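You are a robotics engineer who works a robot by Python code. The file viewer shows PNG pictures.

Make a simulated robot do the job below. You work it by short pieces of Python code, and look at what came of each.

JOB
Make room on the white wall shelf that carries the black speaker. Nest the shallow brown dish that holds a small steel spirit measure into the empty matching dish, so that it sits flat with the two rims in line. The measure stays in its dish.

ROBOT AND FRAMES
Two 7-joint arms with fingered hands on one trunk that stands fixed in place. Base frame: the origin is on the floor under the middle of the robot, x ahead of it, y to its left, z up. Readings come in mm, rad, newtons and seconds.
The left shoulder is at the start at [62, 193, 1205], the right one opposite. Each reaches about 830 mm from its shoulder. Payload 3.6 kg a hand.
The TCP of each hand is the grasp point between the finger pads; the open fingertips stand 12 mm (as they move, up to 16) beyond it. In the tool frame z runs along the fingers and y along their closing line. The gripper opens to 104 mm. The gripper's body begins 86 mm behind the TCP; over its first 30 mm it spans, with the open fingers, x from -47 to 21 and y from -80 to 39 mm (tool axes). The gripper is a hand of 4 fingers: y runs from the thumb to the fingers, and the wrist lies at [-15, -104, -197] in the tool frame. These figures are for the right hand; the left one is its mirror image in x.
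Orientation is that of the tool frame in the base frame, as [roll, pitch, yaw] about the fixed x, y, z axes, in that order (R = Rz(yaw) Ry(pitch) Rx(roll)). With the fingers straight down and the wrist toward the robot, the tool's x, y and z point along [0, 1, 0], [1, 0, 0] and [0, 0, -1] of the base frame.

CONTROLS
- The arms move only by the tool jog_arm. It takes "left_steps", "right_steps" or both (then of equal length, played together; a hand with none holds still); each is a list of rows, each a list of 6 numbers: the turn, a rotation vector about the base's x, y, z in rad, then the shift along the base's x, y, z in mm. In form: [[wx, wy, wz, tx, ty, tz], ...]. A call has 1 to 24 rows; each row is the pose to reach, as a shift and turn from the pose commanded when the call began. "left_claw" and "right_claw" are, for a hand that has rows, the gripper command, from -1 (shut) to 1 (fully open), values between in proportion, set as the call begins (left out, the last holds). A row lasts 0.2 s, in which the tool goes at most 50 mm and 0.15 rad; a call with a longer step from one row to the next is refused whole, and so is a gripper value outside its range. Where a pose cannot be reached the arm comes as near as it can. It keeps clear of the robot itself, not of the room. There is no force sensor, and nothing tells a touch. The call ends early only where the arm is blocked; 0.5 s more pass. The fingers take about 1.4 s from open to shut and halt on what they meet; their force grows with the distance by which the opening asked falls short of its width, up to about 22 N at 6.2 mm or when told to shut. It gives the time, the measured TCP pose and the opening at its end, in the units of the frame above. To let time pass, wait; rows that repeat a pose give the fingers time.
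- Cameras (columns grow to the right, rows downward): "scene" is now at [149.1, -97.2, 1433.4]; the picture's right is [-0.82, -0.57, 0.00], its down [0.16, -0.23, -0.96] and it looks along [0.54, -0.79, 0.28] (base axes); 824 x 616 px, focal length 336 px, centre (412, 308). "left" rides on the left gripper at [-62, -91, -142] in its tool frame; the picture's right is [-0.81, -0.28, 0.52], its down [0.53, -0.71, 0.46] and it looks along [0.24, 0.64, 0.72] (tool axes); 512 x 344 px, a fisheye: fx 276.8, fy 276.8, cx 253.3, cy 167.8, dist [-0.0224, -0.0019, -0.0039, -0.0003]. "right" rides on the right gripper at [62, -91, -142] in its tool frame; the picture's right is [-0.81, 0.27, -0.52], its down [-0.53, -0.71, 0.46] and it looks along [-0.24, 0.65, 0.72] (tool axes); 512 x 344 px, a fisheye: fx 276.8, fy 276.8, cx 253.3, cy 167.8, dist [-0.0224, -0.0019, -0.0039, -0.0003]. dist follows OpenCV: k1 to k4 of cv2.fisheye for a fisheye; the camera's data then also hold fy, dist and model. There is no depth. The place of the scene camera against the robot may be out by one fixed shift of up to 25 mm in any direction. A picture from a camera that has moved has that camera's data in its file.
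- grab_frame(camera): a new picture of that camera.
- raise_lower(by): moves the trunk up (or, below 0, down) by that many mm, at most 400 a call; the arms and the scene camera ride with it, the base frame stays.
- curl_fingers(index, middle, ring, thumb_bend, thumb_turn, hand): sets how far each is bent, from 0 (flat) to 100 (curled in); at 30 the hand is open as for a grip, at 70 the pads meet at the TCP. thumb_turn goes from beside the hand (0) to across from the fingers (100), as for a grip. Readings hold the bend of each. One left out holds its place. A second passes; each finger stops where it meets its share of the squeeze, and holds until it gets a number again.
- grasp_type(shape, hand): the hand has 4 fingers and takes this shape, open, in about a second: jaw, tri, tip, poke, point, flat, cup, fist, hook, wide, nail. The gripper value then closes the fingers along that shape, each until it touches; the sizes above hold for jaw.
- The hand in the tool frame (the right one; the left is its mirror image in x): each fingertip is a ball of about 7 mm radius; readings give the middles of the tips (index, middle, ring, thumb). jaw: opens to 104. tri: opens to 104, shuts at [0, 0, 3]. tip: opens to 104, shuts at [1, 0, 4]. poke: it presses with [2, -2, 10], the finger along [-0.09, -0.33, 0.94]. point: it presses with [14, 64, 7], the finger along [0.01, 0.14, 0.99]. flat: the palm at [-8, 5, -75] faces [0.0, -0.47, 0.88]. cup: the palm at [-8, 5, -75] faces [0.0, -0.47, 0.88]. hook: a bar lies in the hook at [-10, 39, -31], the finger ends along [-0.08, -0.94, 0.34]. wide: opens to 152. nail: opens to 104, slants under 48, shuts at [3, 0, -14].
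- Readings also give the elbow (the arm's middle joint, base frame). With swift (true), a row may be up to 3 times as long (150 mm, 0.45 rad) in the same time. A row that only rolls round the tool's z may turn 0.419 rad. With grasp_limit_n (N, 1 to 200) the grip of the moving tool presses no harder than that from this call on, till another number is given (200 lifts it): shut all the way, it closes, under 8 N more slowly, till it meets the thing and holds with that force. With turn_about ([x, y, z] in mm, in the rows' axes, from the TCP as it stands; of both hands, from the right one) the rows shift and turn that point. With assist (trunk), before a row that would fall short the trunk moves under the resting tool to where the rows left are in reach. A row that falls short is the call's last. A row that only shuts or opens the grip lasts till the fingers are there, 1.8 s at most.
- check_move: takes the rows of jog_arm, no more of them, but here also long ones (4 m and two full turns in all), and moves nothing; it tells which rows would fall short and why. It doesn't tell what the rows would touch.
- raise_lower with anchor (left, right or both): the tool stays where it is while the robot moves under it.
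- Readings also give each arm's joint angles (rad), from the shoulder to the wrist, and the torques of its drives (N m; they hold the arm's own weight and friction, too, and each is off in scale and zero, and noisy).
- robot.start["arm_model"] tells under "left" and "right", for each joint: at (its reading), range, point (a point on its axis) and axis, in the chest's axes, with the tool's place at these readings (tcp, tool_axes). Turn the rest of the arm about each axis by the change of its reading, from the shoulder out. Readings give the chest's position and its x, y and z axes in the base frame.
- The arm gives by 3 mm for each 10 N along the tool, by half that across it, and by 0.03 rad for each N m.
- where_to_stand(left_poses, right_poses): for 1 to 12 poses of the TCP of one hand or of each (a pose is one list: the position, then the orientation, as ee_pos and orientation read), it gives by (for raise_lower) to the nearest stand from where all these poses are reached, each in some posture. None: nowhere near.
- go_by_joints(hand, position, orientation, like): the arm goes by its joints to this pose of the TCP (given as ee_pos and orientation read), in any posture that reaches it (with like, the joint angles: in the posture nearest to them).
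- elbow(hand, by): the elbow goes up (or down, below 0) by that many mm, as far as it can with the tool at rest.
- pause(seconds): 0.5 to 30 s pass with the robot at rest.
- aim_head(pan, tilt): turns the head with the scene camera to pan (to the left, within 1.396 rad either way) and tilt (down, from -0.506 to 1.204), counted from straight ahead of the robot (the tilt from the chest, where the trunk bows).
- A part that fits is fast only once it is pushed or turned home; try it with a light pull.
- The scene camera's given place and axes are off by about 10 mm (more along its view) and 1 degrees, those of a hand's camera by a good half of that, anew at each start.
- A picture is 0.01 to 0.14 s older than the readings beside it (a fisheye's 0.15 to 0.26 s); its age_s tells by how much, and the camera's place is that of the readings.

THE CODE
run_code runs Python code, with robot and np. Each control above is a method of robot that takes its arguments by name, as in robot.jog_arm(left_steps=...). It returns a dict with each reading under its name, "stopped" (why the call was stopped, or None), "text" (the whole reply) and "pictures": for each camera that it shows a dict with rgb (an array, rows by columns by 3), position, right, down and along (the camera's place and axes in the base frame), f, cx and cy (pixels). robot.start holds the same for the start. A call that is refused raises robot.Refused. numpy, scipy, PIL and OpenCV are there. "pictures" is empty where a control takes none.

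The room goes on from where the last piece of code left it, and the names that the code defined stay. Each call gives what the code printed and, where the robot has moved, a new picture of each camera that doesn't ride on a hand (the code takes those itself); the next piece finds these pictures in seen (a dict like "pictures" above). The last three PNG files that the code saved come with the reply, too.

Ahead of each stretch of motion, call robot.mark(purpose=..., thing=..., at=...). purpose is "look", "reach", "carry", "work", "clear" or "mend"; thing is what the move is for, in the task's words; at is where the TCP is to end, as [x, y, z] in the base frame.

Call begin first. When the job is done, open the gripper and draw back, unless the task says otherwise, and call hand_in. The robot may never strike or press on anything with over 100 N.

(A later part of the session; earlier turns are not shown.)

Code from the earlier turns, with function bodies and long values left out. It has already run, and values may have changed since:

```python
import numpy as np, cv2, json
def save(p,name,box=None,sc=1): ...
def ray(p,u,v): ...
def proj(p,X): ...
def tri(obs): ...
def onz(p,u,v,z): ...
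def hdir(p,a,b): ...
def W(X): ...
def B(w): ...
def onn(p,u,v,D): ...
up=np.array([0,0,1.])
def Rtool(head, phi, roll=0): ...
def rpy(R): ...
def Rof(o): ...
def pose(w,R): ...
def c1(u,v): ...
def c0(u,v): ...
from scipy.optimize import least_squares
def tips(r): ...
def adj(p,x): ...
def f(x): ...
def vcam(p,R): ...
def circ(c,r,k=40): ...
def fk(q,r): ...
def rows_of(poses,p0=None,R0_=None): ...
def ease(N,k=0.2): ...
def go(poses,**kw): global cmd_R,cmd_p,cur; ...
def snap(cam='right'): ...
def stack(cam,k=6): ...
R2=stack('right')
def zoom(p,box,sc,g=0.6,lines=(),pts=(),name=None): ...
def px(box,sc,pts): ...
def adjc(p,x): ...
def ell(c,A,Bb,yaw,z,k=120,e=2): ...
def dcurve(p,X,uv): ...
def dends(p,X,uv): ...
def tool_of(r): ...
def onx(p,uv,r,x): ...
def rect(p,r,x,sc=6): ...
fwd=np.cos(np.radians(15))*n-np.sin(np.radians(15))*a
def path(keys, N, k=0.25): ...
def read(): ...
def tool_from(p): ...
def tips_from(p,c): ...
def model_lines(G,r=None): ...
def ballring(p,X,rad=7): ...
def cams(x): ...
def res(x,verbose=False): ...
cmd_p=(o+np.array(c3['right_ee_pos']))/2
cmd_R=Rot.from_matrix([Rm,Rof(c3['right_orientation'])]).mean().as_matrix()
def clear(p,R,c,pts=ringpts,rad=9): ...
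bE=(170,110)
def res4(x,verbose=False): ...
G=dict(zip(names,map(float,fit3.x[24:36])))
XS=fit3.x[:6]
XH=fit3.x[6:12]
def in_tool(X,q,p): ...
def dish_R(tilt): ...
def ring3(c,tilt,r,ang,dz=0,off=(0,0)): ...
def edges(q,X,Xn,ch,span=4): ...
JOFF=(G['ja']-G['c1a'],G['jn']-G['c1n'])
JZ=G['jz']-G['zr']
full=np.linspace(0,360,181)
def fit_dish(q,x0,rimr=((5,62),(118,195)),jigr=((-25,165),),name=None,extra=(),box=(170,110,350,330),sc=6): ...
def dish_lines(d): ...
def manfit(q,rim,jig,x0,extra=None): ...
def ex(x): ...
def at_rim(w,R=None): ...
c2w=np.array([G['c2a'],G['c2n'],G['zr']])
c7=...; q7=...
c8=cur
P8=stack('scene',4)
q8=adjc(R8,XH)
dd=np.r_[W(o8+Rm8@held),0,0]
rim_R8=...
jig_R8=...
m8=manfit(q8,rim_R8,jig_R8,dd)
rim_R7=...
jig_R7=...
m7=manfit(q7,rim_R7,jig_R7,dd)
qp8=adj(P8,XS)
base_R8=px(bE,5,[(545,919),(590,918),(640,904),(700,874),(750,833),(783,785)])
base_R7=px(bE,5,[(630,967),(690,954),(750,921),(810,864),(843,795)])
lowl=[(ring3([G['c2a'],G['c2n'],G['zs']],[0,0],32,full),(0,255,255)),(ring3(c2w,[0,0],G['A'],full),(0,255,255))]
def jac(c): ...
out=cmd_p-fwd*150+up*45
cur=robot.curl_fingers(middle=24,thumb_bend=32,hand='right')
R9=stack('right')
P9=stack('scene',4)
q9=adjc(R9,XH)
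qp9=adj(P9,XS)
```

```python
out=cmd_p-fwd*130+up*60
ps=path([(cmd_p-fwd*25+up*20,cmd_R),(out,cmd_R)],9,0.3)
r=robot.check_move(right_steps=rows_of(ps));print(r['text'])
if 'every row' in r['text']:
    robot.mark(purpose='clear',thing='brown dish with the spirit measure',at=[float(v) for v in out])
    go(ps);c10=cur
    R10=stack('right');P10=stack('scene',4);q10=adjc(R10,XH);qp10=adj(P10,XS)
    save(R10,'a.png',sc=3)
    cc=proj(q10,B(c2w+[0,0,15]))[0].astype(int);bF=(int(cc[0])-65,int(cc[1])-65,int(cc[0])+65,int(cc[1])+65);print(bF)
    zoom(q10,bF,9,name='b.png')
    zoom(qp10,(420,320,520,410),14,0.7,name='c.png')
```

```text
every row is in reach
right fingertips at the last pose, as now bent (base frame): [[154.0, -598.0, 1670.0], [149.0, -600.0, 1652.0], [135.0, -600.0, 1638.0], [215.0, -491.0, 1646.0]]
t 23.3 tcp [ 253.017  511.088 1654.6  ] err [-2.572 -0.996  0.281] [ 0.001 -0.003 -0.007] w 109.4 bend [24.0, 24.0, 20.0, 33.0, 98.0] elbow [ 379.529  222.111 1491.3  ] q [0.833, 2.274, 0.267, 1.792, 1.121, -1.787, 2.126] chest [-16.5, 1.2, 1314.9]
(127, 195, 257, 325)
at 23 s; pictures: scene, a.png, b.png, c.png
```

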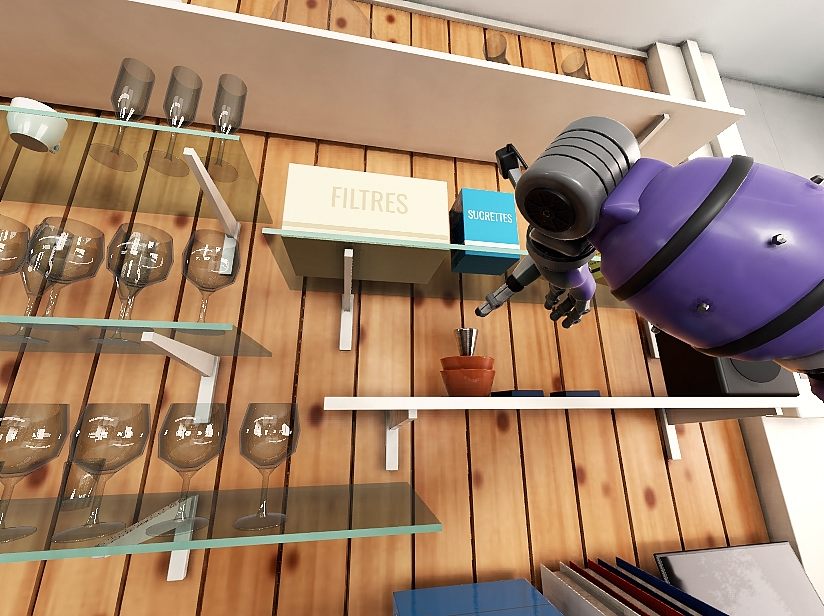

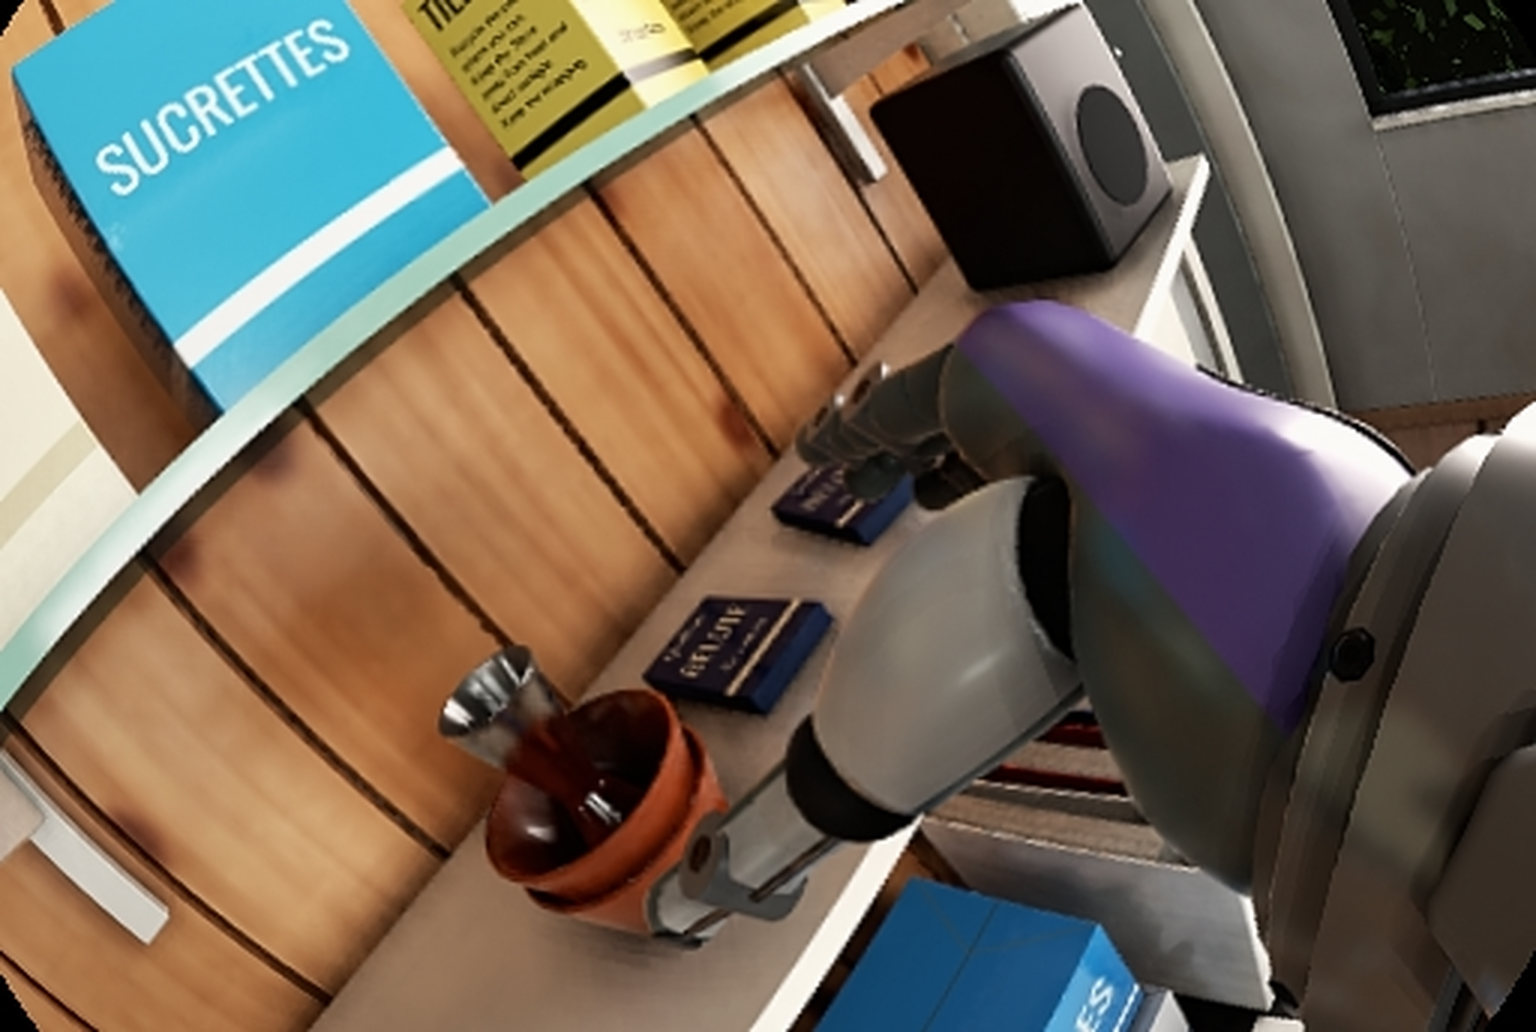

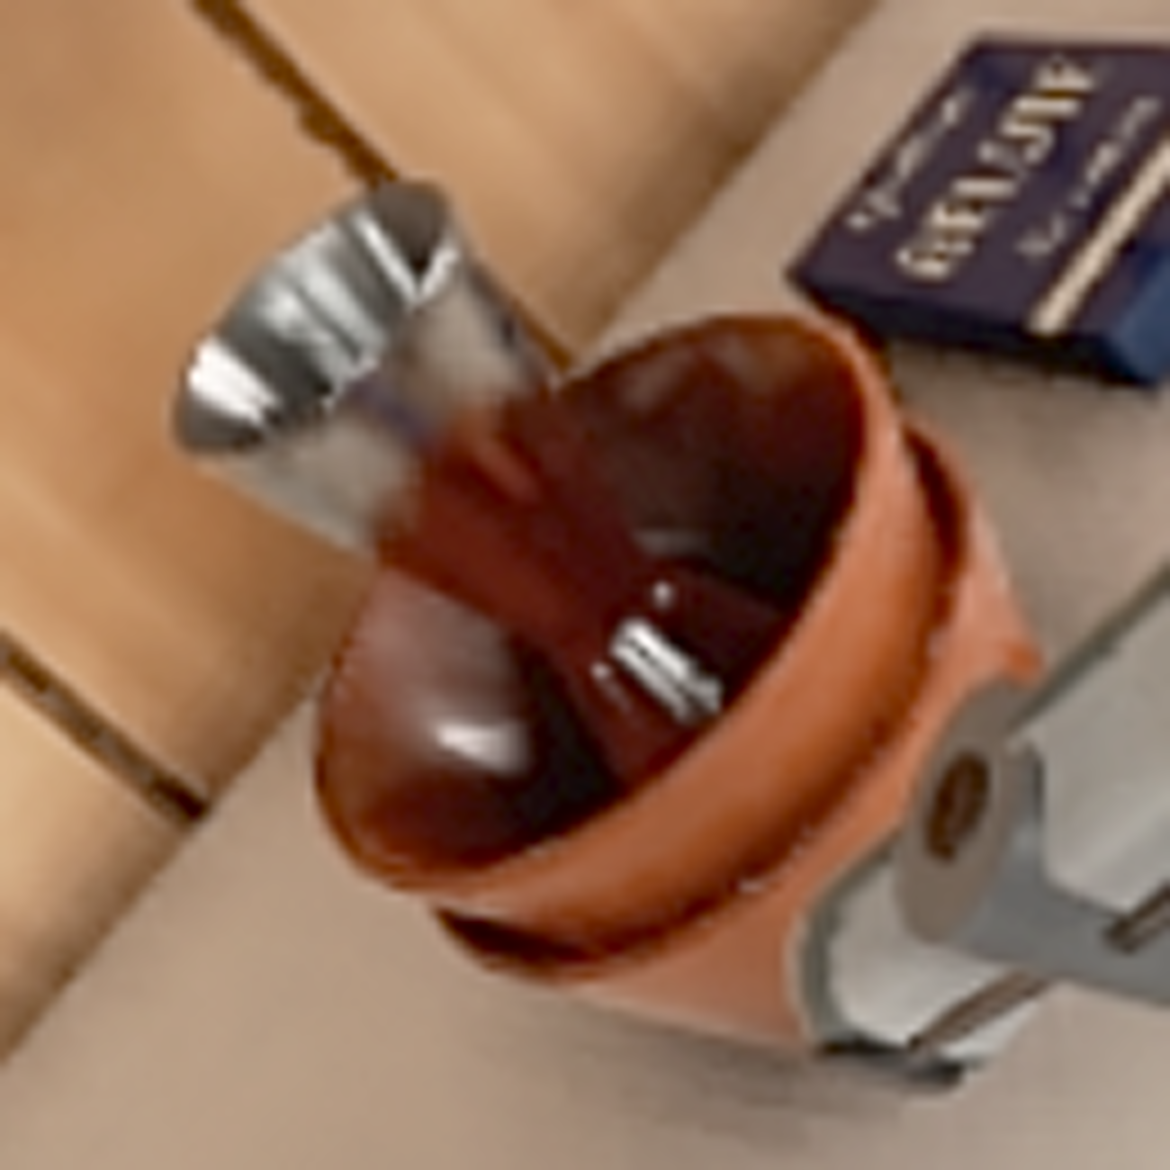

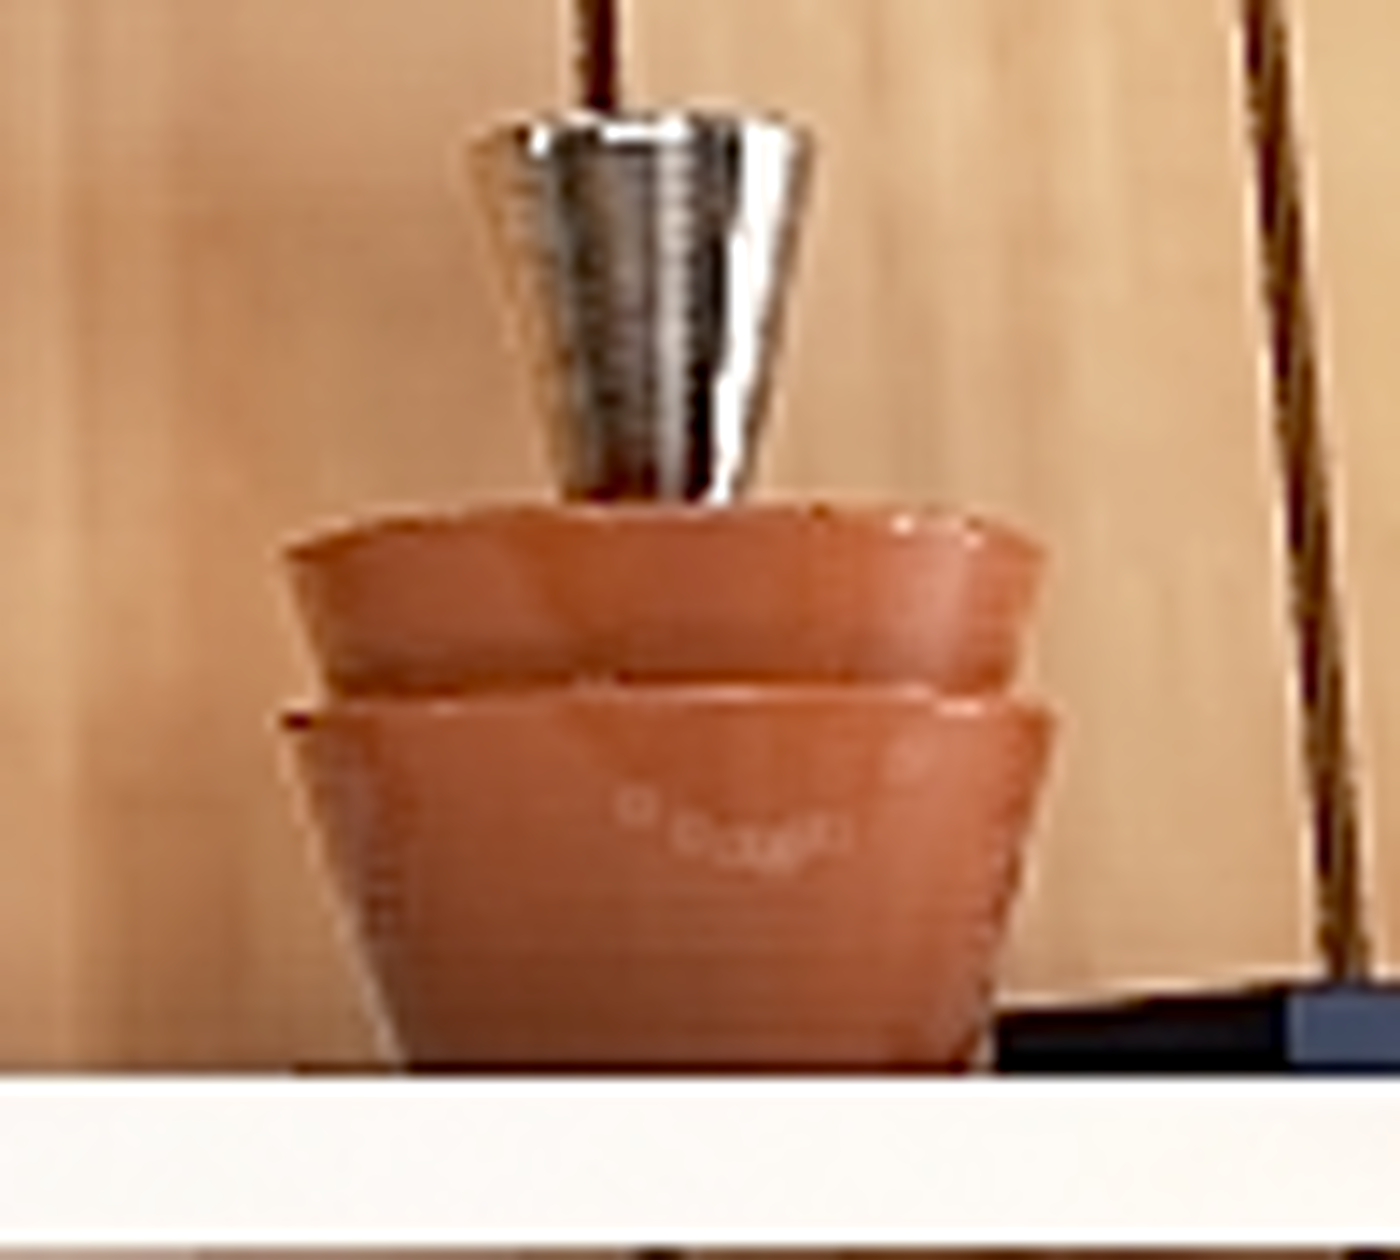

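```python
bG=(420,320)
up_R=px(bF,9,[(560,382),(640,340),(720,316),(790,315),(845,340),(872,400),(866,480),(830,575),(770,670),(690,755),(600,825),(510,870),(420,889),(355,865),(316,800),(316,720),(345,635),(378,570)])
lo_R=px(bF,9,[(915,425),(955,470),(970,530),(950,620),(900,715),(830,810),(750,885),(660,945),(570,980),(490,970),(435,915)])
jg_R=px(bF,9,[(172,425),(188,365),(240,290),(310,228),(375,186),(425,180),(455,210),(440,275),(385,355),(310,415),(240,450),(190,452)])
up_P=px(bG,14,[(330,532),(420,513),(560,503),(800,503),(920,512),(1010,532)]);upe=px(bG,14,[(277,556),(1052,552)])
lo_P=px(bG,14,[(420,698),(560,684),(700,679),(850,682),(980,693)]);loe=px(bG,14,[(277,722),(1062,716)])
fu=lambda x:np.r_[dcurve(q10,ring3(x[:3],x[3:],G['A'],full),up_R),dcurve(q10,ring3(x[:3],x[3:],G['jr'],full,JZ,JOFF),jg_R),dcurve(qp10,ring3(x[:3],x[3:],G['A'],full),up_P),dends(qp10,ring3(x[:3],x[3:],G['A'],full),upe)]
fl=lambda x:np.r_[dcurve(q10,ring3(x,[0,0],G['A'],full),lo_R),dcurve(qp10,ring3(x,[0,0],G['A'],full),lo_P),dends(qp10,ring3(x,[0,0],G['A'],full),loe)]
su=least_squares(fu,m8[0]);sl_=least_squares(fl,c2w)
print('upper',su.x,su.fun.std(),'lower',sl_.x,sl_.fun.std(),'offset',su.x[:3]-sl_.x,'lower moved',sl_.x-c2w)
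```

```text
upper [ 227.174  639.383 1601.728   -0.068    0.881] 0.31112238764752587 lower [ 226.854  639.768 1582.596] 0.5015657156115014 offset [ 0.32  -0.385 19.132] lower moved [-1.31  -1.796 -0.267]
at 23 s; pictures: none, as the robot has not moved
```

Request:
hand_in()

```text
Handed in.
```

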